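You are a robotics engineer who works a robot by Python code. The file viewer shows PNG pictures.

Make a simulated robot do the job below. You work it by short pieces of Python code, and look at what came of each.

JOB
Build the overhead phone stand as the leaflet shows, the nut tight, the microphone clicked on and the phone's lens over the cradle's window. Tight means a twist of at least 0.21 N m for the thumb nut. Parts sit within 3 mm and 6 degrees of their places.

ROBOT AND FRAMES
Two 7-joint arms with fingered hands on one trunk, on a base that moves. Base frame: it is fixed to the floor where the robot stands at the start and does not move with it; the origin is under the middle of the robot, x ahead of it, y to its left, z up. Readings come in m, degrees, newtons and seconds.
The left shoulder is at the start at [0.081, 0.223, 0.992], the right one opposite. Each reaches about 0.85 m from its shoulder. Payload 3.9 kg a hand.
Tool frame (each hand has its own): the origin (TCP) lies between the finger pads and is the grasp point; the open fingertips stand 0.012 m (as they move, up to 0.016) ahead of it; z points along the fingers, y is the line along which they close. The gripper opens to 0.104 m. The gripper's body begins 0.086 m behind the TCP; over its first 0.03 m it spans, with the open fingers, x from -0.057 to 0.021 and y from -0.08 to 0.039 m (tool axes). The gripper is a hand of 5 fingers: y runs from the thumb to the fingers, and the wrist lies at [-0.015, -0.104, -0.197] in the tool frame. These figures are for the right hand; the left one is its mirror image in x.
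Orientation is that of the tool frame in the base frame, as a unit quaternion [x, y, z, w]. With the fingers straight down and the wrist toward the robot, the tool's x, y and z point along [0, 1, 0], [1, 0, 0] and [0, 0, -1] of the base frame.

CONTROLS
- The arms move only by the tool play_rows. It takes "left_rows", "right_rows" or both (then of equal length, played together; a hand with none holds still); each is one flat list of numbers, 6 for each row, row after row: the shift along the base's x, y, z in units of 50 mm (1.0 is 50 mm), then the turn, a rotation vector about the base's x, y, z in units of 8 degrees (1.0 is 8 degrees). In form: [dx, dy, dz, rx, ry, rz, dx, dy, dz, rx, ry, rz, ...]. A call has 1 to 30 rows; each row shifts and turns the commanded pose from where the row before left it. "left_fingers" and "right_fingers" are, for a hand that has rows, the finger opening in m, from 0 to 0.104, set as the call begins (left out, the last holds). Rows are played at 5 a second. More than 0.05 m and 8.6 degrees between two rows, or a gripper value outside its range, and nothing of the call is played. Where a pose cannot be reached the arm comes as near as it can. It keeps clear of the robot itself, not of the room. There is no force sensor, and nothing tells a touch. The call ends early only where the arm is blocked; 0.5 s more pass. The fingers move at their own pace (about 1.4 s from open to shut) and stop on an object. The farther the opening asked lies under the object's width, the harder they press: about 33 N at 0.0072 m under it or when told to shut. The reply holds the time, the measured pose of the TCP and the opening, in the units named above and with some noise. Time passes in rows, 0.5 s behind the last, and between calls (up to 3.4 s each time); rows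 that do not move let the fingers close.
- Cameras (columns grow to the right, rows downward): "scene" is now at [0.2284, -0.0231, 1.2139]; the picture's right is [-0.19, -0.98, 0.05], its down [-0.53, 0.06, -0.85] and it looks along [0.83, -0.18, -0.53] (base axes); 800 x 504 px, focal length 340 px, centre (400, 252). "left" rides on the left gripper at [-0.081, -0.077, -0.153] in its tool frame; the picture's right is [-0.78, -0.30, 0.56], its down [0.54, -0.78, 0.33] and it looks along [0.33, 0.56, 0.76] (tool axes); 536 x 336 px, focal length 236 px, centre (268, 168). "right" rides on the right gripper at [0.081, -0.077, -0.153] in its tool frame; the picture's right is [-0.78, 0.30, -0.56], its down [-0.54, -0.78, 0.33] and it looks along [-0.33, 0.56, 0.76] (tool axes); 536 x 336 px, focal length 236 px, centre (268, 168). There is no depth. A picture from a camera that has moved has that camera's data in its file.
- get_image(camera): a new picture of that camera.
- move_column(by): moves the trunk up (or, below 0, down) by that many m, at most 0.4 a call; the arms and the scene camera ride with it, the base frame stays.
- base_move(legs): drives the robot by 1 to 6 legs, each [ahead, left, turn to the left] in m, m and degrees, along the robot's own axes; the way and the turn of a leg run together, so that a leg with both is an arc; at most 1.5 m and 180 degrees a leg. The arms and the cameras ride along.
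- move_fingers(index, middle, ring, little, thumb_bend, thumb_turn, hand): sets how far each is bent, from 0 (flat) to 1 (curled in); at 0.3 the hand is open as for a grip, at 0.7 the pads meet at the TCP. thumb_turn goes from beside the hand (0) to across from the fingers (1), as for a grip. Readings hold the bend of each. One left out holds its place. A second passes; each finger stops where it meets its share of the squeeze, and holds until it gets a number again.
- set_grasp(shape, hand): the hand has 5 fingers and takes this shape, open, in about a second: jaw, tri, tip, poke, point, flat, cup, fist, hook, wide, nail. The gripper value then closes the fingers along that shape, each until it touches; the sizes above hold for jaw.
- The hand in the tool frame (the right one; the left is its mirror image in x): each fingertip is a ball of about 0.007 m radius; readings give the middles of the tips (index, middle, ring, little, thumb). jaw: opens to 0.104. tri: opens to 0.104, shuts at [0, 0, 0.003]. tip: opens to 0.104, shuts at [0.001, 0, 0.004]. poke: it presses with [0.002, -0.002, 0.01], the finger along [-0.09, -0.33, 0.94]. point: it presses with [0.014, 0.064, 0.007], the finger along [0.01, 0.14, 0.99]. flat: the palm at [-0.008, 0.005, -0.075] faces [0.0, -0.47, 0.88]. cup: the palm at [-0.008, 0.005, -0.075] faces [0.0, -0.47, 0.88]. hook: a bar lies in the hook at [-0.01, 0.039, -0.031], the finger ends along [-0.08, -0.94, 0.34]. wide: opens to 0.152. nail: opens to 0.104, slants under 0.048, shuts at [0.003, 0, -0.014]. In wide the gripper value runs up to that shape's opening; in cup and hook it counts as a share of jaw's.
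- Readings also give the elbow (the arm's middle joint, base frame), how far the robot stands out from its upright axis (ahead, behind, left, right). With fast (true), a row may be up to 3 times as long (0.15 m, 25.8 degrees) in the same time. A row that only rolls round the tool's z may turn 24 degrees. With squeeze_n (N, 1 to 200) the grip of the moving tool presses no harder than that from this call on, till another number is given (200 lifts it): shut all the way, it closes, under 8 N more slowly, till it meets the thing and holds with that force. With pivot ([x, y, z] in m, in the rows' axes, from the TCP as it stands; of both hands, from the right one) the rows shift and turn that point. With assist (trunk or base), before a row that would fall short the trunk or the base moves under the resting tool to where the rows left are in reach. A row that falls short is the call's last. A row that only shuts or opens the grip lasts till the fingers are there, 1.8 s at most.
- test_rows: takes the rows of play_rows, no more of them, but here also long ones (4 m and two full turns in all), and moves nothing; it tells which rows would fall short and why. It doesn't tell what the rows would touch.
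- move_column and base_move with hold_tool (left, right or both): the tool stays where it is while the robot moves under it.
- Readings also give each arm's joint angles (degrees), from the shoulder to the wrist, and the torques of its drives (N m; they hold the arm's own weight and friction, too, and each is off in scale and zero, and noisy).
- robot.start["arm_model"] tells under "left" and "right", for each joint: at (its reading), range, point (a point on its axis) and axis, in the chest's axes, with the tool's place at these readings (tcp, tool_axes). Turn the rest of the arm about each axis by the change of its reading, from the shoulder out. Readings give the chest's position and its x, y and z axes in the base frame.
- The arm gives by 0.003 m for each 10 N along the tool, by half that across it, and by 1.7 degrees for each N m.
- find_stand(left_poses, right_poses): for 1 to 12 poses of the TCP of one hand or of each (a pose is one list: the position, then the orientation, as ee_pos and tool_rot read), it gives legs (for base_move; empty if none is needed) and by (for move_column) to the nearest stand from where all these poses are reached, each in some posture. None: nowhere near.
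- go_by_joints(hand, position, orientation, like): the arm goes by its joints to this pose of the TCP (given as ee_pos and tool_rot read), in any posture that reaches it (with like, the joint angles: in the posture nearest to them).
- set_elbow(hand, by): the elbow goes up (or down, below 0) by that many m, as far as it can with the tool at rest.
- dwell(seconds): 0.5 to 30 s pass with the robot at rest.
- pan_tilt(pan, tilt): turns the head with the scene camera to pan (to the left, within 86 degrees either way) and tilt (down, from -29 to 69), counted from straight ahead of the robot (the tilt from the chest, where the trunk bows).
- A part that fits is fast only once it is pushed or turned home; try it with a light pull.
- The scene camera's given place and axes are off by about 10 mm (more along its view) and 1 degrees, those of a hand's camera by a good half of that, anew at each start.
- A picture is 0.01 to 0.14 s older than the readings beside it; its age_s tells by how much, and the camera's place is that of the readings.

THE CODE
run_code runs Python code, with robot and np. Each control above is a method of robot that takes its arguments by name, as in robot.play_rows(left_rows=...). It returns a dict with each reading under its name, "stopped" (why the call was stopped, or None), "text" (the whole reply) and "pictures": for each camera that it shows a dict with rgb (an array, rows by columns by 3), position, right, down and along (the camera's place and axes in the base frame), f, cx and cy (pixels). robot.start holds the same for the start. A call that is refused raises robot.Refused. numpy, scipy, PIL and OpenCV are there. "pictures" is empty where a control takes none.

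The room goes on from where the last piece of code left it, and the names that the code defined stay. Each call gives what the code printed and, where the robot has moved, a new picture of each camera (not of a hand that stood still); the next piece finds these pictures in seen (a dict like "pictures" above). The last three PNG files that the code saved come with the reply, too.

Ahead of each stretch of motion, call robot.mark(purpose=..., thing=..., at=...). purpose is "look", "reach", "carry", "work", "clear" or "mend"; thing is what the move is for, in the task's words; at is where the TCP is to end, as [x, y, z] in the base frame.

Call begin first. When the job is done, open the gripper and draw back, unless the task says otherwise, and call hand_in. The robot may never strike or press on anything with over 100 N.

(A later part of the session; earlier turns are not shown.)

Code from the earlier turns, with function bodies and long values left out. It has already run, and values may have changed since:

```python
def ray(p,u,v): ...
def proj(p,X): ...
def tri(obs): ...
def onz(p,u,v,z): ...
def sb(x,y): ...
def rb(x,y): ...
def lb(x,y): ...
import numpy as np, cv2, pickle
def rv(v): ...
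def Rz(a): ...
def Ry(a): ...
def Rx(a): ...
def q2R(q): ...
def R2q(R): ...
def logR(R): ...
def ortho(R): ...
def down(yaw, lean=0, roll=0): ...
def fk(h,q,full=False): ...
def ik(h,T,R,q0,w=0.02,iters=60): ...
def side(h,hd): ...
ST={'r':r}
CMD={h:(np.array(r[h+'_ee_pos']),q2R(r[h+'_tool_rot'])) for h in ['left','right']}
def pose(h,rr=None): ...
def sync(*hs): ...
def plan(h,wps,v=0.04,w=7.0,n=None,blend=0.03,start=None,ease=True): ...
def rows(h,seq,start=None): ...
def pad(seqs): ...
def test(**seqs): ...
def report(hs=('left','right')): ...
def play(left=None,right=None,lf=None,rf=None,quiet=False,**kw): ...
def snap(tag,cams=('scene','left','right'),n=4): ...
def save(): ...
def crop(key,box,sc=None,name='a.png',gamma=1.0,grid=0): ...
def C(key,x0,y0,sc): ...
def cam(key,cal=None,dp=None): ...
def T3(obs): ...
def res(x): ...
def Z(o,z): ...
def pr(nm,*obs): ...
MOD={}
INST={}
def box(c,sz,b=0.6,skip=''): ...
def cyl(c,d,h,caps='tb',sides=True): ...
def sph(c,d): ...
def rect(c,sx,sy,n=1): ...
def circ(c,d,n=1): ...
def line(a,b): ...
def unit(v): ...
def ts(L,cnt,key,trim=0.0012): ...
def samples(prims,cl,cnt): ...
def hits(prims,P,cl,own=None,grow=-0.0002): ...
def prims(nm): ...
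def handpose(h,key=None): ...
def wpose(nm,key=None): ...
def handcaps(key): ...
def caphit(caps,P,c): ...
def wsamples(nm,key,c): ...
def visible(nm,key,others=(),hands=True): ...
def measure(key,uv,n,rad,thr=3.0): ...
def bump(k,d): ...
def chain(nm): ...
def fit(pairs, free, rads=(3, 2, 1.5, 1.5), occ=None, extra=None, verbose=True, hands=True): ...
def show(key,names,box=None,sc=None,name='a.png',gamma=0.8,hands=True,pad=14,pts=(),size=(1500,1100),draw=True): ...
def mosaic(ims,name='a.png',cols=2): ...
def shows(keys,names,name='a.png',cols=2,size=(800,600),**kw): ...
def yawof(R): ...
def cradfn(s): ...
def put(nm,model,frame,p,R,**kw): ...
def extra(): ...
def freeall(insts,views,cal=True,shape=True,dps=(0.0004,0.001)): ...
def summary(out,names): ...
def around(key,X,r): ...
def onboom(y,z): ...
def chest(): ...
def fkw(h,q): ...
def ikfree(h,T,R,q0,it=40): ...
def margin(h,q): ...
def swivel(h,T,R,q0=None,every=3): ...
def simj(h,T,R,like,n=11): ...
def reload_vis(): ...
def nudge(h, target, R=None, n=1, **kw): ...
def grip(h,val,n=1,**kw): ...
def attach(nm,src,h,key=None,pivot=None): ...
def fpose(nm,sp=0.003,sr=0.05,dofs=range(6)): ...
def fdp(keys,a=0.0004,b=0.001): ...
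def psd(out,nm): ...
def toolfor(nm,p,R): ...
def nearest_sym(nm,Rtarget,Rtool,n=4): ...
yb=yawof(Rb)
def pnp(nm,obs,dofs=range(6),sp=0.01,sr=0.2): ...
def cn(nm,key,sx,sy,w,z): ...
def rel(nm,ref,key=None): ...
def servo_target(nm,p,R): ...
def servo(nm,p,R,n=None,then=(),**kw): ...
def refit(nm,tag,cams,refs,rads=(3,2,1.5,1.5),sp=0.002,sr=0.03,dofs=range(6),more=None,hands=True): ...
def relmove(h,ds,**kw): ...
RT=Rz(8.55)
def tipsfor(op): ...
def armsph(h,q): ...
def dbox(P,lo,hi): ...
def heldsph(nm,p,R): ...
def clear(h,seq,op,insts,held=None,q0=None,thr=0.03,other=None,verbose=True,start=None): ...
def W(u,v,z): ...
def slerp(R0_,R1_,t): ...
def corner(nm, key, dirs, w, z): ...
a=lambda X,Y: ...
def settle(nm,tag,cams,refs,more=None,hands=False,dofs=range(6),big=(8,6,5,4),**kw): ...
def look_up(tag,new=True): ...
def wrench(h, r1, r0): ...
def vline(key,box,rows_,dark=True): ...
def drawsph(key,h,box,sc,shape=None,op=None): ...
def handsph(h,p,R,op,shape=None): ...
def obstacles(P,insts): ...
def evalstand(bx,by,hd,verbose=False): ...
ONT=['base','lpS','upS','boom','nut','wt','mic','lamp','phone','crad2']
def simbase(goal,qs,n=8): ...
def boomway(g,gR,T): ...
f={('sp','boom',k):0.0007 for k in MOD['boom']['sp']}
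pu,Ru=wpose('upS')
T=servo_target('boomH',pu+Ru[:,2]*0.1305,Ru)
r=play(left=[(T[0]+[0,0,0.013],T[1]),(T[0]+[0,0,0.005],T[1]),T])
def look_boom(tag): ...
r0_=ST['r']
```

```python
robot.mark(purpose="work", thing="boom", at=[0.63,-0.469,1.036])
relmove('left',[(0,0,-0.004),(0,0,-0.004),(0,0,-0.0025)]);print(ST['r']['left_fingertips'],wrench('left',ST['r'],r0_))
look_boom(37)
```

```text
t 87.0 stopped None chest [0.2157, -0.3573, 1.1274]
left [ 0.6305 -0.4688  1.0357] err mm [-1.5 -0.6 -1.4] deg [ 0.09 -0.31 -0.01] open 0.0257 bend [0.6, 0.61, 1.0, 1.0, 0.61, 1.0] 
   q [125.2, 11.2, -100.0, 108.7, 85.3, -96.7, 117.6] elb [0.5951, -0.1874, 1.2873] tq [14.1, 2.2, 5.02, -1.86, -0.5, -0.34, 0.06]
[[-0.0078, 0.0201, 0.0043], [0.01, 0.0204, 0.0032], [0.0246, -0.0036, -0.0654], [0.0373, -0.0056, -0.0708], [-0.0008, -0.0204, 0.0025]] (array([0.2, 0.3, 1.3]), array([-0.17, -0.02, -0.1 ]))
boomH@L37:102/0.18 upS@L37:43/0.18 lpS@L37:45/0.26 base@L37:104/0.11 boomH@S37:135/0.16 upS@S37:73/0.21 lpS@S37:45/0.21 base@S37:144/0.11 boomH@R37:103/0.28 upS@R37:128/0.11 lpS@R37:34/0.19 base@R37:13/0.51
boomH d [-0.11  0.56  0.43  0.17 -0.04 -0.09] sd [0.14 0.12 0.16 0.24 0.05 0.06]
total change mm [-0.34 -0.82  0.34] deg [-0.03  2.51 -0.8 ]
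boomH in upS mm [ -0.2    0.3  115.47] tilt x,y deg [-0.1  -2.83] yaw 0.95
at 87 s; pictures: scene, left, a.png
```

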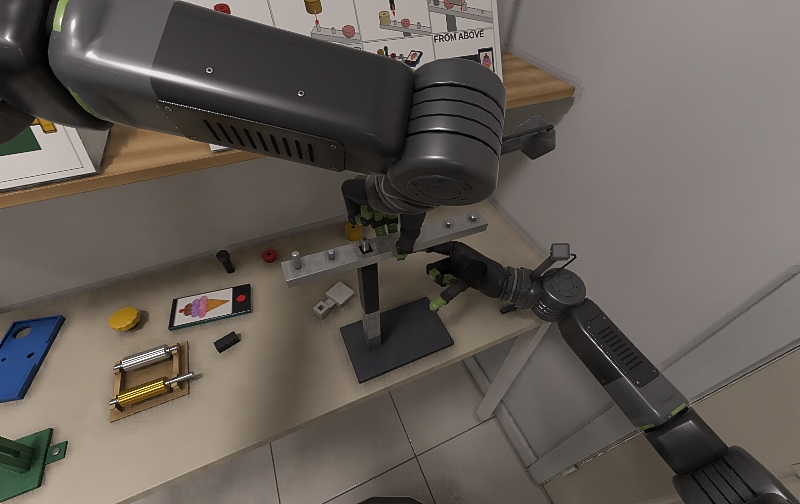

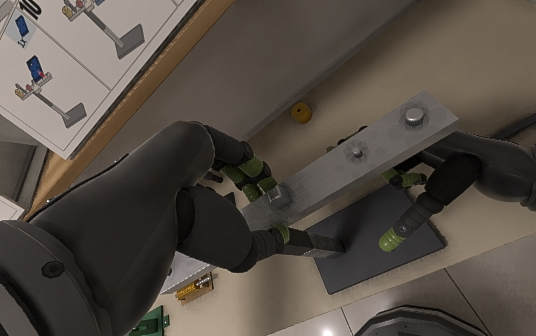

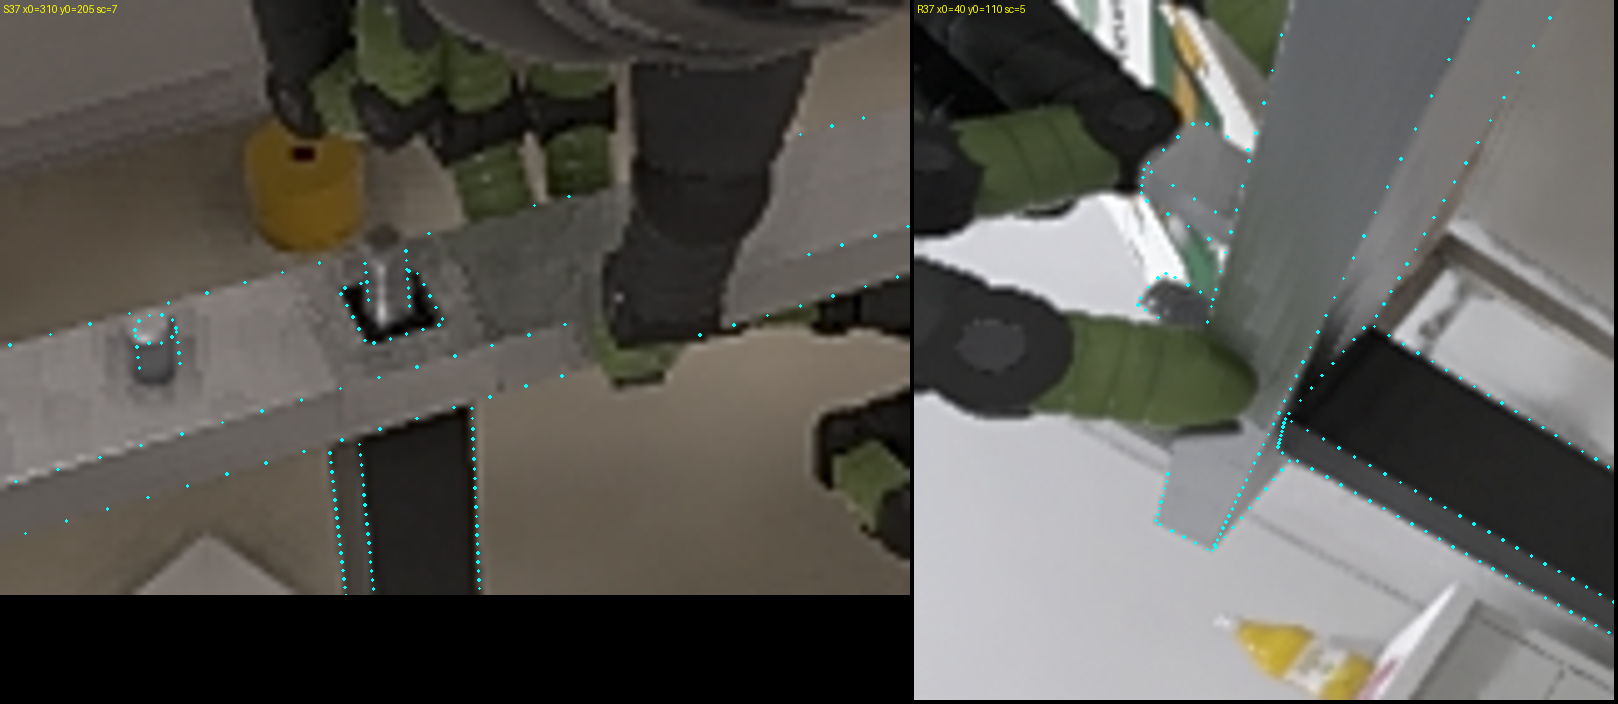

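```python
p,R=wpose('boomH','S37');put('boomS','boom','upS',Ru.T@(p-pu),Ru.T@R);ONT.append('boomS')
g,gR=CMD['left']
pn=wpose('nut')[0];nR=down(-20,3);ng=pn+[0,0,0.0125];print(ng@RT)
s0_=[(g,gR),(g,gR)]+plan('left',[(g+[0,0,0.05],gR)],v=0.03)
s1=plan('left',[(W(0.575,-0.40,1.095),down(-10)),(W(0.62,-0.32,1.0),nR),(W(0.69,-0.32,0.85),nR),(W(0.77,-0.36,0.832),nR),(ng+[0,0,0.03]+W(-0.006,0,0),nR),(ng+[0,0,0.005]+W(-0.002,0,0),nR)],v=0.04,blend=0.02,start=s0_[-1])
q=clear('left',s0_+s1,0.044,ONT);t=test(left=s0_+s1)
hR=side('right',yb+90);hp=pu+Ru[:,2]*0.066-hR[:,2]*0.003;print(hp@RT)
sr=plan('right',[(hp-hR[:,2]*0.04,hR),(hp,hR)],v=0.025,blend=0.015)
q_=clear('right',sr,0.044,ONT,other=handsph('left',*s0_[-1],0.044));t=test(right=sr)
```

```text
[ 0.8423 -0.3893  0.7932]
left 24 rows; joint margin (np.float64(4.0), np.int64(4), 13) end q [  93.   47. -113.   84.   56.  -37.   57.] elb [0.6  0.   1.11] 
   {'shelf/fore': '-4@21', 'table/ttip': '5@23', 'boomS/ttip': '6@0', 'boomS/tip': '6@0', 'nut/tip': '7@23', 'back/fing': '8@23', 'upS/fing': '8@0', 'nut/ttip': '8@23', 'table/tip': '9@23', 'upS/tip': '10@0', 'back/palm': '10@23', 'back/tip': '16@23', 'leaf/fore': '18@22', 'shelf/wrist': '18@20', 'boomS/fing': '20@0', 'nut/fing': '22@23', 'shelf/palm': '23@13', 'table/fing': '24@23', 'upS/ttip': '24@0', 'shelf/fing': '25@13', 'mic/fing': '26@23', 'mic/tip': '28@23', 'phone/ttip': '30@20'}
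24 rows: every row is in reach
left fingertips at the last pose, as now bent (base frame): [[0.904, -0.275, 0.794], [0.909, -0.259, 0.794], [0.889, -0.235, 0.862], [0.892, -0.223, 0.866], [0.868, -0.255, 0.792]]
[ 0.555  -0.5234  0.9751]
right 7 rows; joint margin (np.float64(36.0), np.int64(4), 6) end q [ 37.  36. -46. 108. 115. -31.  27.] elb [ 0.3 -0.8  0.9] 
   {'upS/ttip': '10@5', 'upS/tip': '11@6', 'upS/fing': '17@6', 'lpS/fing': '20@6', 'lpS/tip': '20@6', 'boomS/palm': '20@4', 'boomS/fing': '22@4', 'lpS/ttip': '26@5', 'boomS/thumb': '29@4'}
7 rows: every row is in reach
right fingertips at the last pose, as now bent (base frame): [[0.683, -0.424, 0.984], [0.684, -0.423, 0.966], [0.628, -0.492, 0.95], [0.627, -0.498, 0.939], [0.567, -0.442, 0.975]]
at 87 s; pictures: scene
```

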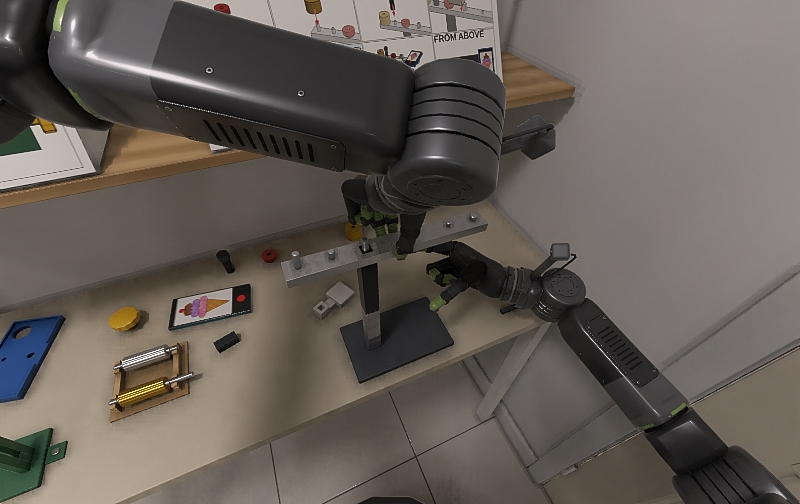

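```python
robot.mark(purpose="clear", thing="boom", at=[float(x) for x in s0_[-1][0]])
play(left=s0_,lf=0.044)
robot.mark(purpose="reach", thing="upper post", at=[float(x) for x in hp])
r=play(right=sr,rf=0.04);print(r['right_fingertips'])
snap(38);save()
INST['boomS']['pivot']=np.array([0,0,0.005])
settle('boomS',38,'LSR',['upS','lpS','base'],hands=True,big=(6,4));rel('boomS','upS')
mosaic([show('S38',['boomS','upS'],(270,195,510,330),4,None),show('R38',['boomS','upS'],(40,0,330,300),3,None)],'a.png')
```

```text
t 89.6 stopped None chest [0.2156, -0.3572, 1.1274]
left [ 0.6308 -0.4707  1.087 ] err mm [-1.2 -2.5 -0.1] deg [ 0.08 -0.15  0.07] open 0.0429 bend [0.53, 0.53, 0.95, 0.96, 0.54, 1.0] 
   q [128.8, 11.8, -95.9, 104.7, 89.3, -100.0, 112.3] elb [0.5836, -0.1778, 1.3092] tq [14.0, 3.13, 4.87, -2.05, -0.56, -0.31, 0.07]
t 92.1 stopped None chest [0.2156, -0.3571, 1.1274]
right [ 0.6271 -0.4356  0.9732] err mm [ 0.5 -0.5 -1.9] deg [-0.09 -0.35 -0.23] open 0.0384 bend [0.55, 0.54, 0.95, 0.96, 0.56, 1.0] 
   q [36.4, 35.5, -45.4, 108.6, 113.8, -30.8, 27.3] elb [0.2932, -0.796, 0.897] tq [12.44, 2.91, 5.51, 5.19, 0.38, 0.53, -0.09]
[[0.0089, 0.027, 0.0043], [-0.0087, 0.0273, 0.0035], [-0.0247, -0.0074, -0.0549], [-0.036, -0.0082, -0.0617], [0.0, -0.0274, 0.0032]]
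boomS@L38:124/0.18 upS@L38:23/0.36 lpS@L38:4/0.20 base@L38:45/0.27 boomS@S38:155/0.22 upS@S38:72/0.52 lpS@S38:45/0.21 base@S38:142/0.22 boomS@R38:139/0.22 upS@R38:62/0.48 lpS@R38:25/0.15 base@R38:19/0.49
boomS d [-0.06  0.23 -0.14  0.09 -0.63  0.33] sd [0.15 0.15 0.18 0.07 0.32 0.07]
total change mm [ 0.03 -2.04  0.11] deg [ 1.54 -0.4  -0.39]
boomS in upS mm [ -0.13  -1.61 115.59] tilt x,y deg [-0.53 -4.36] yaw 0.57
at 92 s; pictures: scene, right, left, a.png
```

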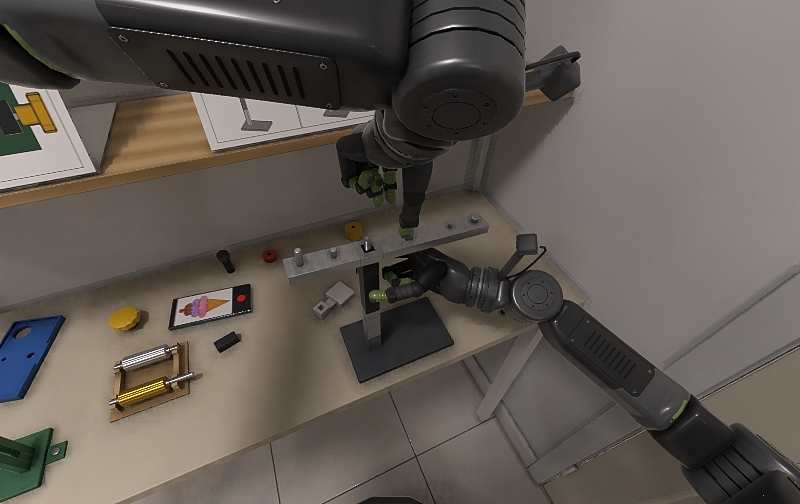

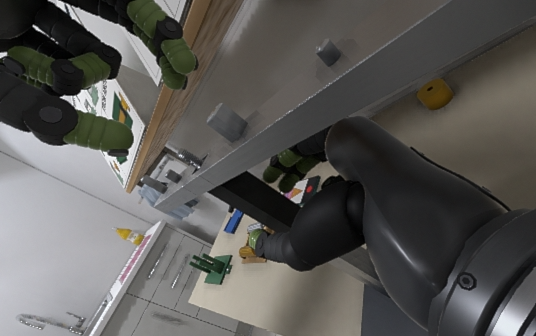

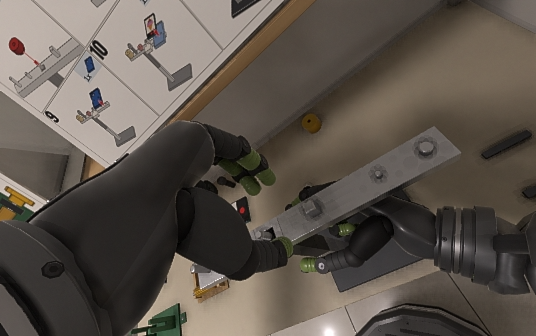

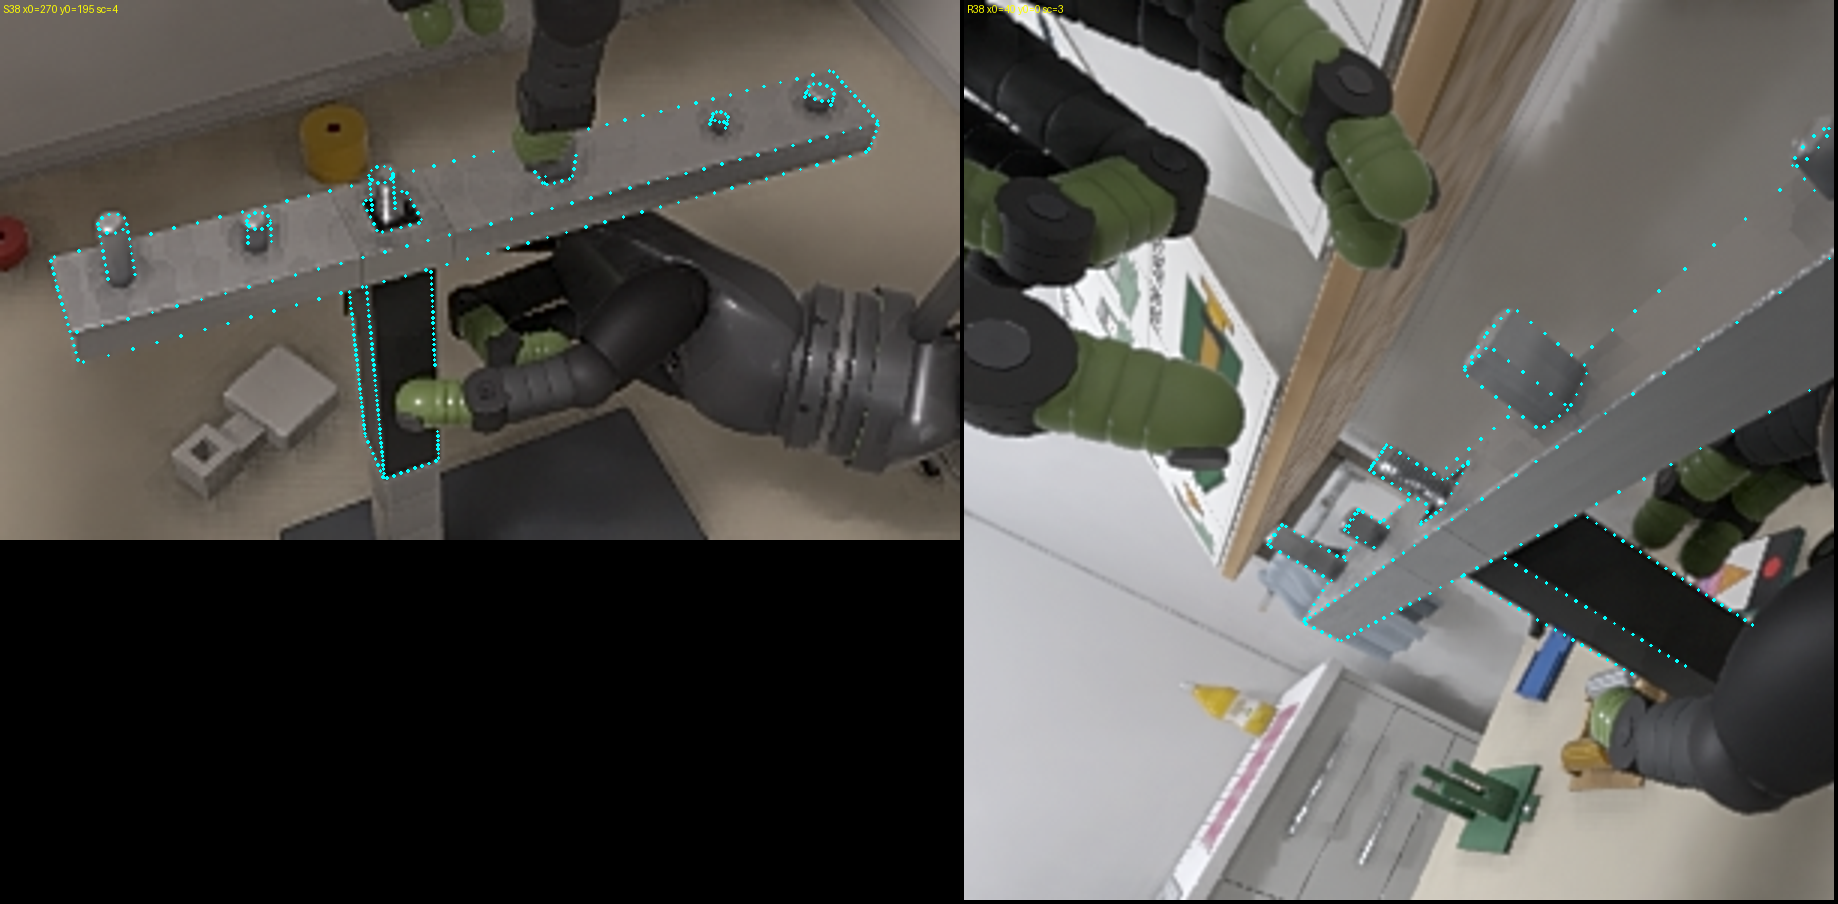

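```python
s1=plan('left',[(W(0.575,-0.41,1.095),down(-10)),(W(0.625,-0.335,1.0),nR),(W(0.70,-0.335,0.845),nR)],v=0.04,blend=0.02)
q=clear('left',s1,0.044,ONT);t=test(left=s1);assert 'every row' in t['text']
robot.mark(purpose="reach", thing="thumb nut", at=[float(x) for x in ng])
r=play(left=s1)
ez=r['left_elbow'][2]
if ez>1.04:
    ST['r']=robot.set_elbow(hand='left',by=float(1.02-ez));report(['left'])
s2=plan('left',[(W(0.77,-0.36,0.832),nR),(ng+[0,0,0.03]+W(-0.006,0,0),nR),(ng+[0,0,0.005]+W(-0.002,0,0),nR)],v=0.035,blend=0.02)
q=clear('left',s2,0.044,ONT)
snap(39,('left','scene'));show('L39',['nut','mic','wt'],(150,0,400,200),5,'a.png',0.6)
```

```text
left 13 rows; joint margin (np.float64(6.0), np.int64(4), 6) end q [  98.   67. -112.  123.   42.  -53.   70.] elb [0.53 0.09 1.12] 
   {'shelf/palm': '17@7', 'boomS/ttip': '20@2', 'shelf/fing': '23@7'}
13 rows: every row is in reach
left fingertips at the last pose, as now bent (base frame): [[0.765, -0.246, 0.841], [0.771, -0.23, 0.841], [0.74, -0.202, 0.898], [0.741, -0.19, 0.905], [0.713, -0.218, 0.839]]
t 95.8 stopped None chest [0.2158, -0.3549, 1.1259]
left [ 0.7404 -0.2299  0.8432] err mm [-1.6 -2.7 -1.8] deg [-0.13  0.06  0.37] open 0.0429 bend [0.53, 0.53, 0.95, 0.96, 0.54, 1.0] 
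   q [98.0, 67.3, -111.9, 123.0, 41.4, -53.7, 71.0] elb [0.5319, 0.0917, 1.127] tq [10.79, -0.1, 6.05, 2.21, -0.59, 0.25, 0.11]
t 97.6 stopped None chest [0.215, -0.3555, 1.1293]
left [ 0.7401 -0.2297  0.8438] err mm [-1.9 -2.5 -1.2] deg [-0.29  0.09  0.36] open 0.0429 bend [0.53, 0.53, 0.95, 0.96, 0.54, 1.0] 
   q [47.6, 64.2, -52.9, 122.8, 40.3, -67.8, 52.3] elb [0.5016, 0.0942, 1.0198] tq [10.8, 7.02, 6.12, 3.74, -0.61, 0.5, 0.06]
left 7 rows; joint margin (np.float64(25.0), np.int64(4), 0) end q [ 57.  44. -56.  84.  43. -58.  32.] elb [0.57 0.   0.98] 
   {'table/ttip': '5@6', 'nut/tip': '7@6', 'back/fing': '8@6', 'nut/ttip': '8@6', 'table/tip': '9@6', 'back/palm': '10@6', 'back/tip': '16@6', 'shelf/wrist': '19@2', 'nut/fing': '22@6', 'table/fing': '24@6', 'mic/fing': '26@6', 'mic/tip': '28@6', 'shelf/fore': '28@2', 'phone/ttip': '30@3'}
at 98 s; pictures: scene, left, a.png
```

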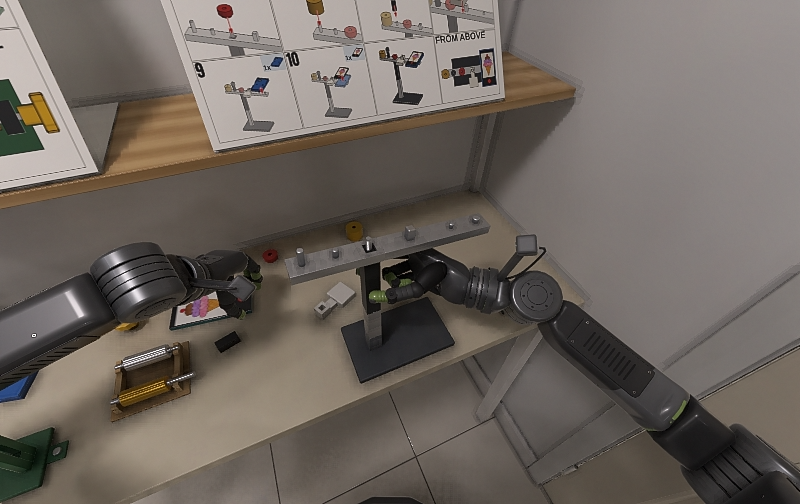

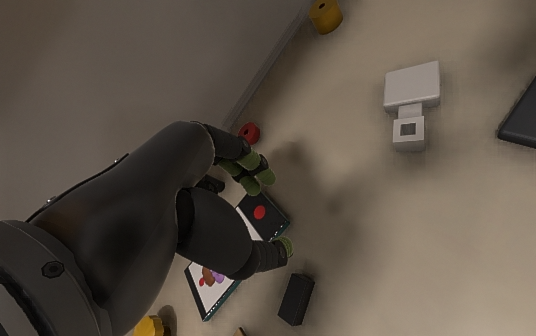

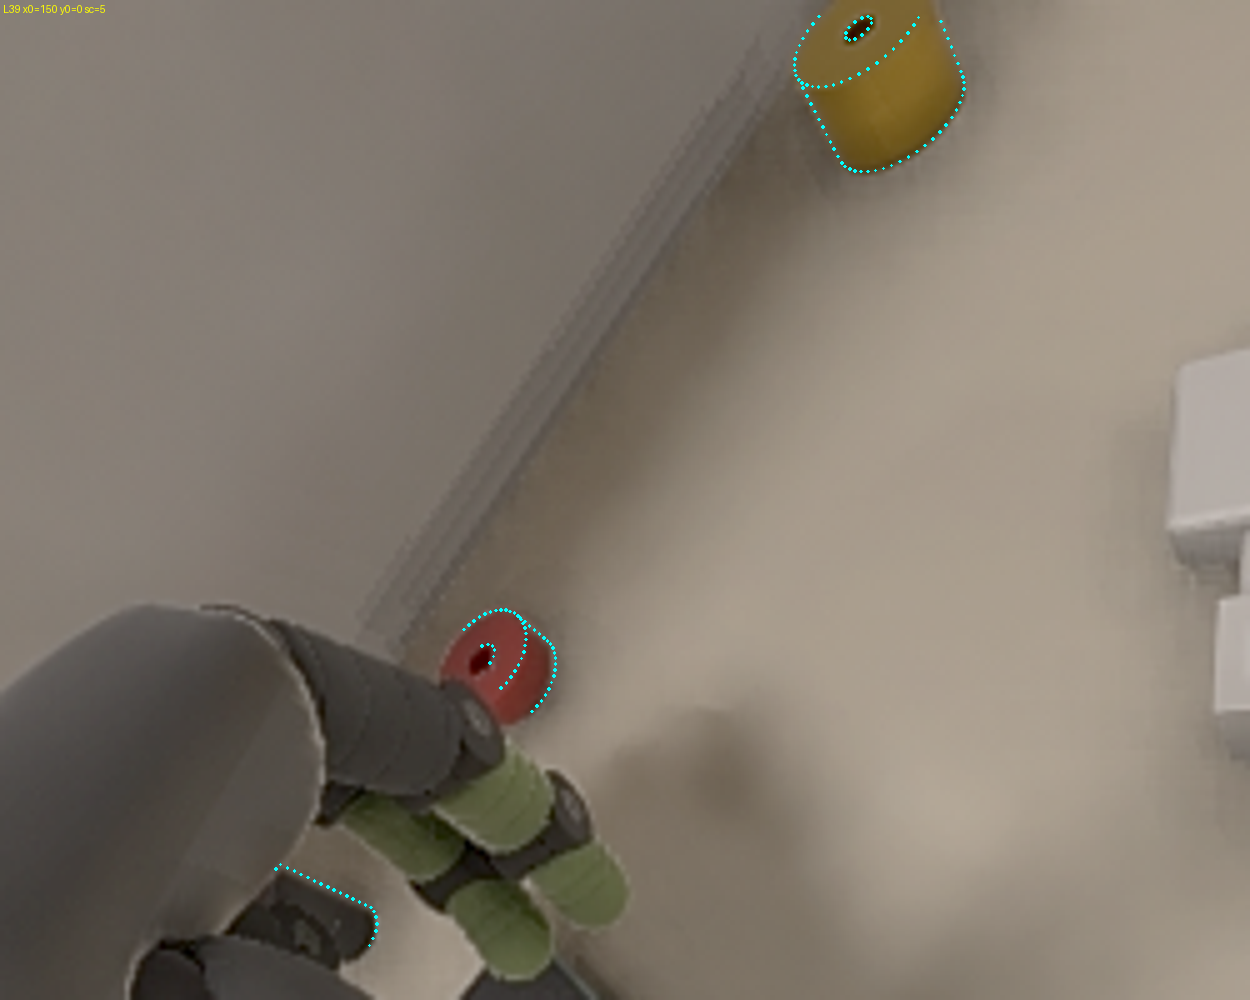

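```python
CMD['left']=(CMD['left'][0]+np.array([-1.4,-1.7,-1.6])*1e-3,CMD['left'][1])
ng=pn+[0,0,0.0133]
s2=plan('left',[(W(0.77,-0.36,0.832),nR),(ng+[0,0,0.03]+W(-0.006,0,0),nR),(ng+[0,0,0.004]+W(-0.002,0,0),nR)],v=0.035,blend=0.02)
t=test(left=s2);assert 'every row' in t['text']
r=play(left=s2,lf=0.043);print(r['left_fingertips'])
snap(40,('left','scene'))
put('nut2','nut','table',INST['nut']['p'],np.eye(3))
out=fit([('nut2','L40')],fpose('nut2',dofs=(0,1)),rads=(3,2,1.5));psd(out,'nut2')
pm,Rm=pose('left');print('nut in tool',Rm.T@(wpose('nut2')[0]+[0,0,0.007]-pm)*1e3)
show('L40',['nut2','mic','wt'],(170,110,350,300),6,'a.png',0.6)
```

```text
7 rows: every row is in reach
left fingertips at the last pose, as now bent (base frame): [[0.914, -0.277, 0.796], [0.919, -0.261, 0.796], [0.888, -0.233, 0.853], [0.89, -0.222, 0.86], [0.861, -0.249, 0.793]]
t 99.4 stopped None chest [0.2148, -0.3554, 1.1289]
left [ 0.8893 -0.2593  0.7985] err mm [0.4 0.7 0.5] deg [0.13 0.1  0.21] open 0.0429 bend [0.53, 0.53, 0.95, 0.96, 0.54, 1.0] 
   q [56.3, 44.1, -54.7, 84.3, 42.8, -58.1, 32.1] elb [0.5654, 0.0036, 0.9828] tq [15.13, 5.4, 5.98, 4.35, -0.36, 0.82, 0.13]
[[-0.0075, 0.0293, 0.0032], [0.009, 0.029, 0.0038], [0.0248, -0.0072, -0.0559], [0.0364, -0.0085, -0.0618], [0.0004, -0.0297, 0.0026]]
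nut2@L40:48/0.67
nut2 d [-1.27  0.61] sd [0.22 0.21]
nut in tool [ 0.2838 -0.3495 10.7953]
at 99 s; pictures: scene, left, a.png
```

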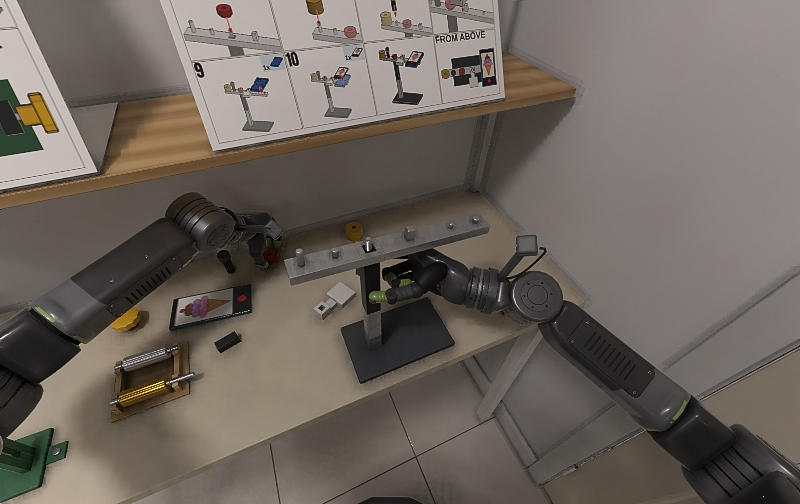

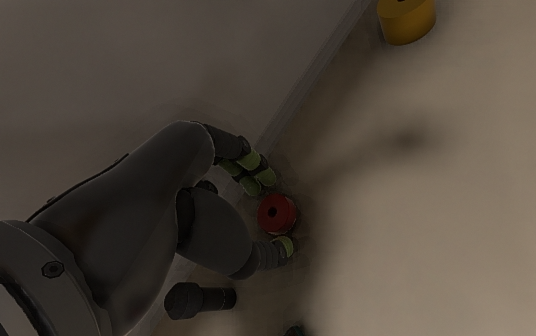

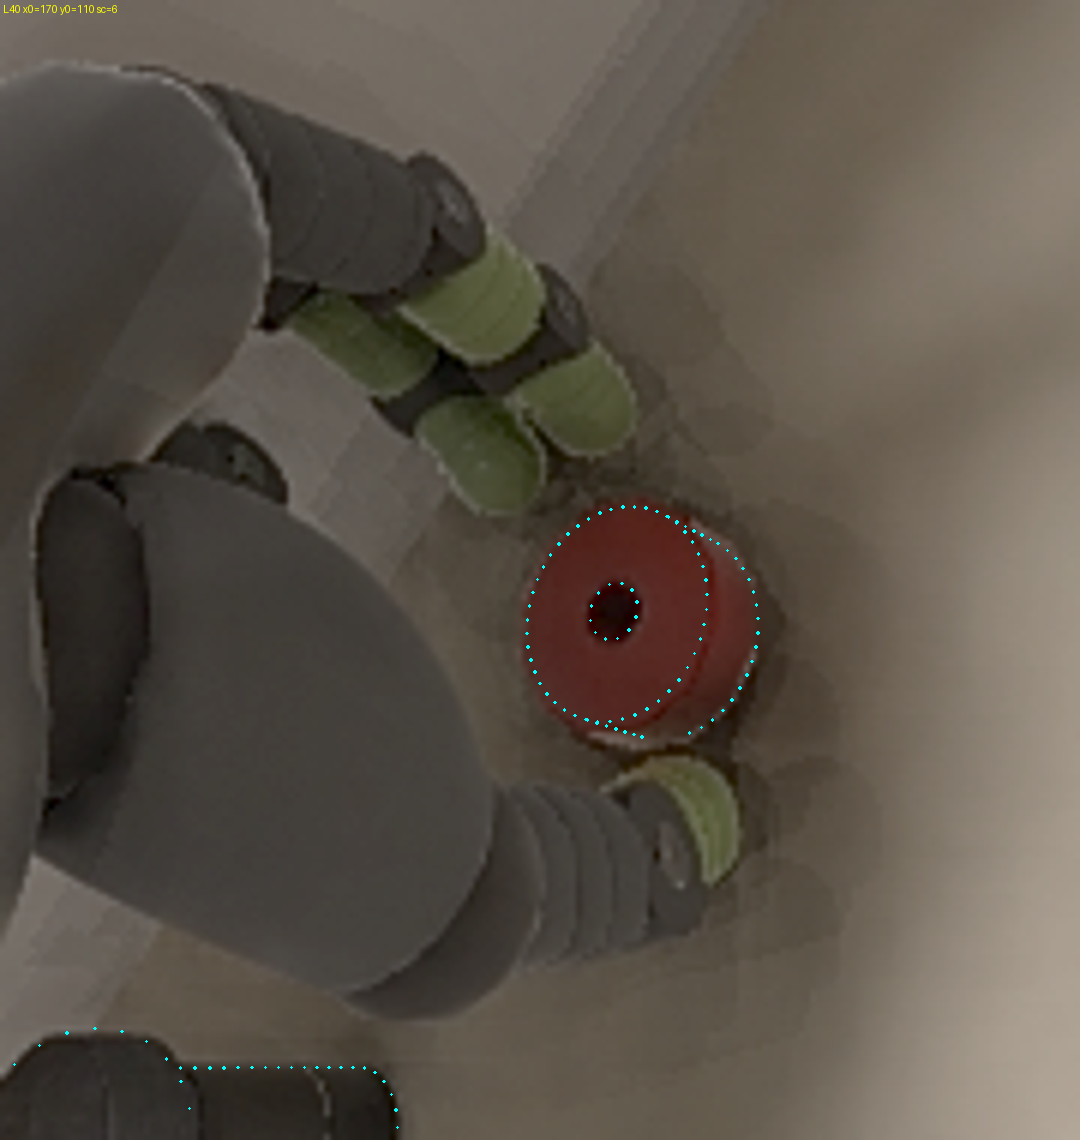

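```python
pn=wpose('nut')[0];pm_=wpose('mic')[0]
mosaic([crop(k,around(k,pn+[0,0,0.007],r_),int(400/2/r_),None,0.55) for k,r_ in(('L40',28),('L33',18),('R10',16),('R14',14),('L28',24),('L15',14),('S5',16),('L30',18))],'a.png',4)
mosaic([crop(k,around(k,pm_+[0,0,0.028],r_),int(520/2/r_),None,0.55) for k,r_ in(('L40',42),('L15',28),('R10',26),('L17',28),('S5',24),('R8',20))],'b.png',3)
```

```text
at 99 s; pictures: a.png, b.png
```

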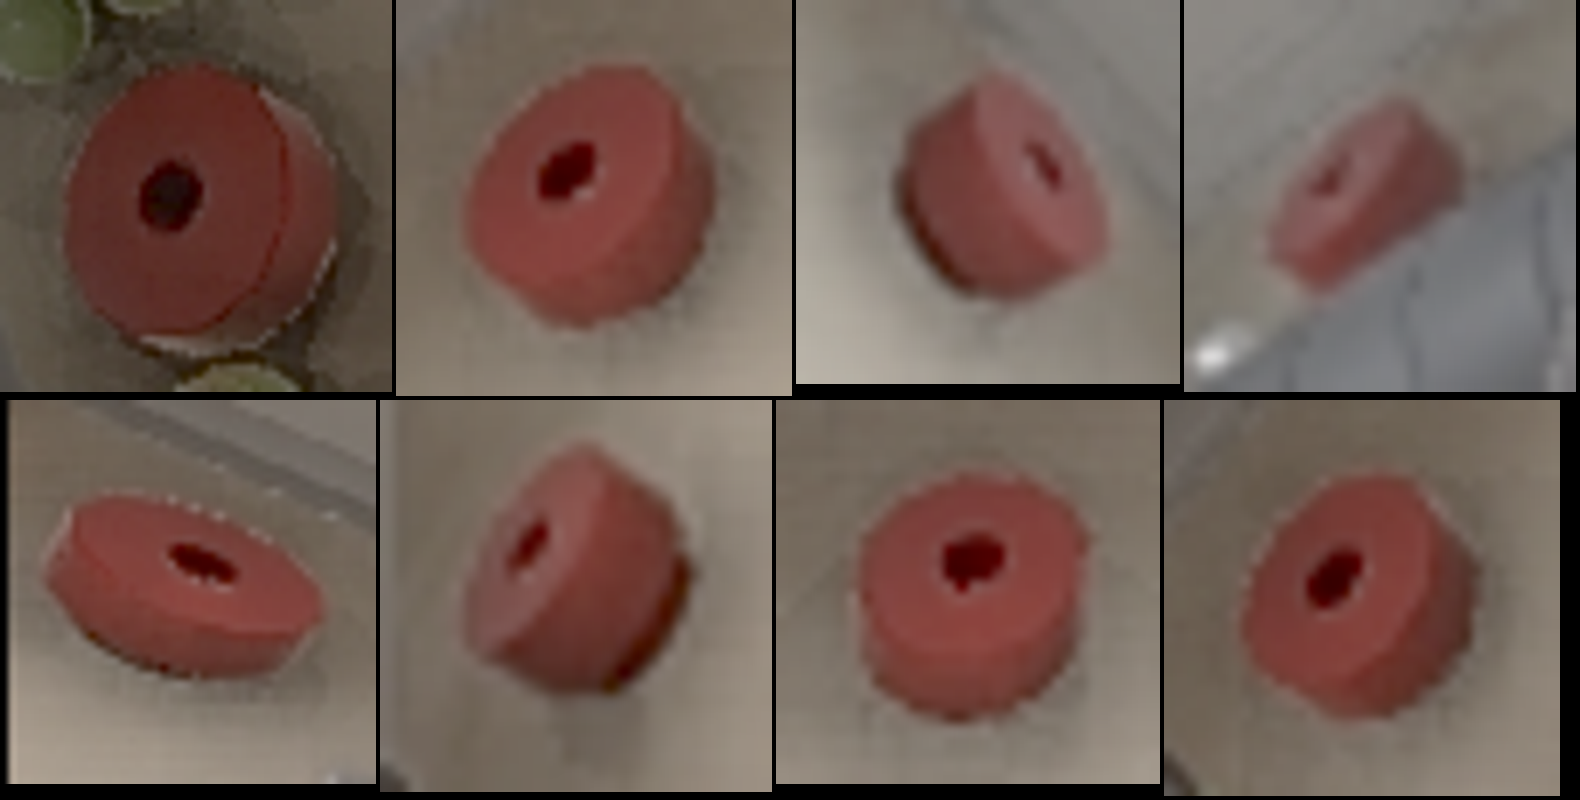

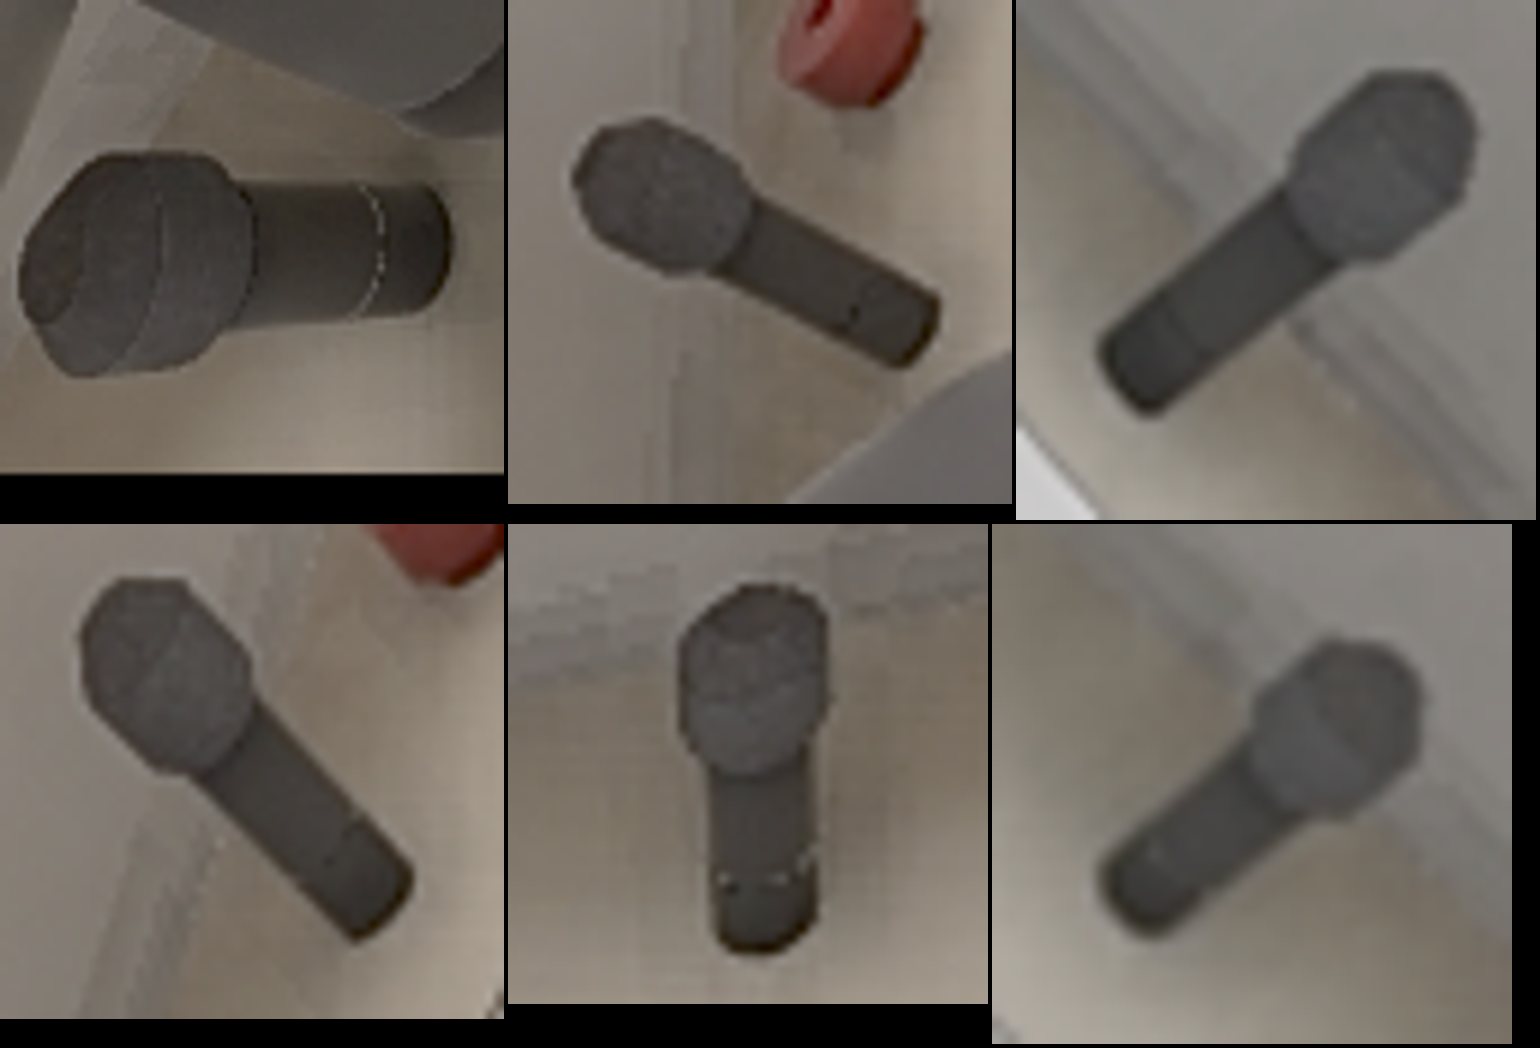

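```python
MOD['nut']=dict(sp=dict(d=30.,h=14.,z0=2.5,dh=8.),fn=lambda s:[cyl([0,0,(s['h']+s['z0'])/2],s['d'],s['h']-s['z0']),circ([0,0,s['h']],s['dh']),cyl([0,0,s['z0']/2],16,s['z0'],'',False)])
MOD['mic']=dict(sp=dict(d=16.,z1=39.,z2=51.,z3=58.,D=24.,dt=12.),fn=lambda s:[cyl([0,0,17],s['d'],34,'b'),cyl([0,0,(s['z1']+s['z2'])/2],s['D'],s['z2']-s['z1'],'t'),cyl([0,0,(s['z3']+s['z2'])/2],s['dt'],s['z3']-s['z2'],'t',False),cyl([0,0,(s['z1']+34)/2],20,s['z1']-34,'',False)])
ks=['L40','L33','R9','R10','L28','L15','L17','S5','S6','L30','L39','R8']
f={('sp',m,k):0.002 for m in('nut','mic') for k in MOD[m]['sp']};f.update(fpose('nut',dofs=(0,1)));f.update(fpose('mic',dofs=(0,1)));f.update(fdp(ks))
out=fit([(n,k) for n in('nut','mic','phone','wt') for k in ks],f,rads=(2.5,2,1.5,1.5),verbose=False)
for n in('nut','mic'):print(wpose(n)[0],{k:round(float(v),1) for k,v in MOD[n]['sp'].items()})
pn=wpose('nut')[0];print('nut in tool',Rm.T@(pn+[0,0,0.008]-pm)*1e3)
mosaic([show(k,['nut','mic'],None,None,None,0.55,size=(550,600)) for k in('L40','R10','L17')],'a.png',3)
ng=pn+[0,0,0.0132]-W(0.001,0,0)
nudge('left',ng)
r=grip('left',0.0205);print(r['left_fingertips'])
snap(41,('left','scene'));attach('nutH','nut','left','L41',pivot=[0,0,0.008])
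settle('nutH',41,'L',['mic'],hands=True,big=(4,),dofs=(0,1,2));print(INST['nutH']['p'],INST['nutH']['R'][:,2])
show('L41',['nutH'],(210,150,330,270),8,'b.png',0.55)
```

```text
[ 0.888  -0.2597  0.7807] {'d': 30.1, 'h': 15.6, 'z0': 3.5, 'dh': 8.1}
[ 0.8751 -0.1776  0.7807] {'d': 16.0, 'z1': 39.0, 'z2': 52.1, 'z3': 57.7, 'D': 22.5, 'dt': 12.1}
nut in tool [-0.8414 -1.6164  9.7289]
t 100.0 stopped None chest [0.2146, -0.3554, 1.1289]
left [ 0.8875 -0.2596  0.7939] err mm [1.  0.9 0.5] deg [0.13 0.1  0.21] open 0.043 bend [0.53, 0.53, 0.95, 0.96, 0.54, 1.0] 
   q [55.7, 44.0, -54.8, 84.5, 42.2, -57.8, 32.7] elb [0.563, 0.0014, 0.981] tq [14.7, 4.73, 5.11, 4.27, -0.13, 0.52, 0.09]
t 101.2 stopped None chest [0.2148, -0.3554, 1.1289]
left [ 0.8865 -0.2609  0.7925] err mm [-0.  -0.4 -0.9] deg [0.13 0.1  0.21] open 0.0237 bend [0.61, 0.61, 0.99, 1.0, 0.6, 1.0] 
   q [55.7, 44.0, -54.8, 84.5, 42.1, -57.8, 32.7] elb [0.565, 0.0015, 0.9806] tq [15.5, 5.69, 5.97, 4.47, -0.29, 0.74, 0.09]
[[-0.0095, 0.0193, 0.0036], [0.0089, 0.0199, 0.0033], [0.0252, -0.0067, -0.0614], [0.0354, -0.0082, -0.0671], [0.0001, -0.0182, 0.002]]
nutH@L41:38/0.22 mic@L41:65/0.27
nutH d [-1.38  0.73  0.39] sd [0.6  0.69 1.17]
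total change mm [ 0.35  1.8  -2.72] deg [0. 0. 0.]
[0.002  0.0022 0.0091] [ 0.0015  0.05   -0.9988]
at 101 s; pictures: scene, left, a.png, b.png
```

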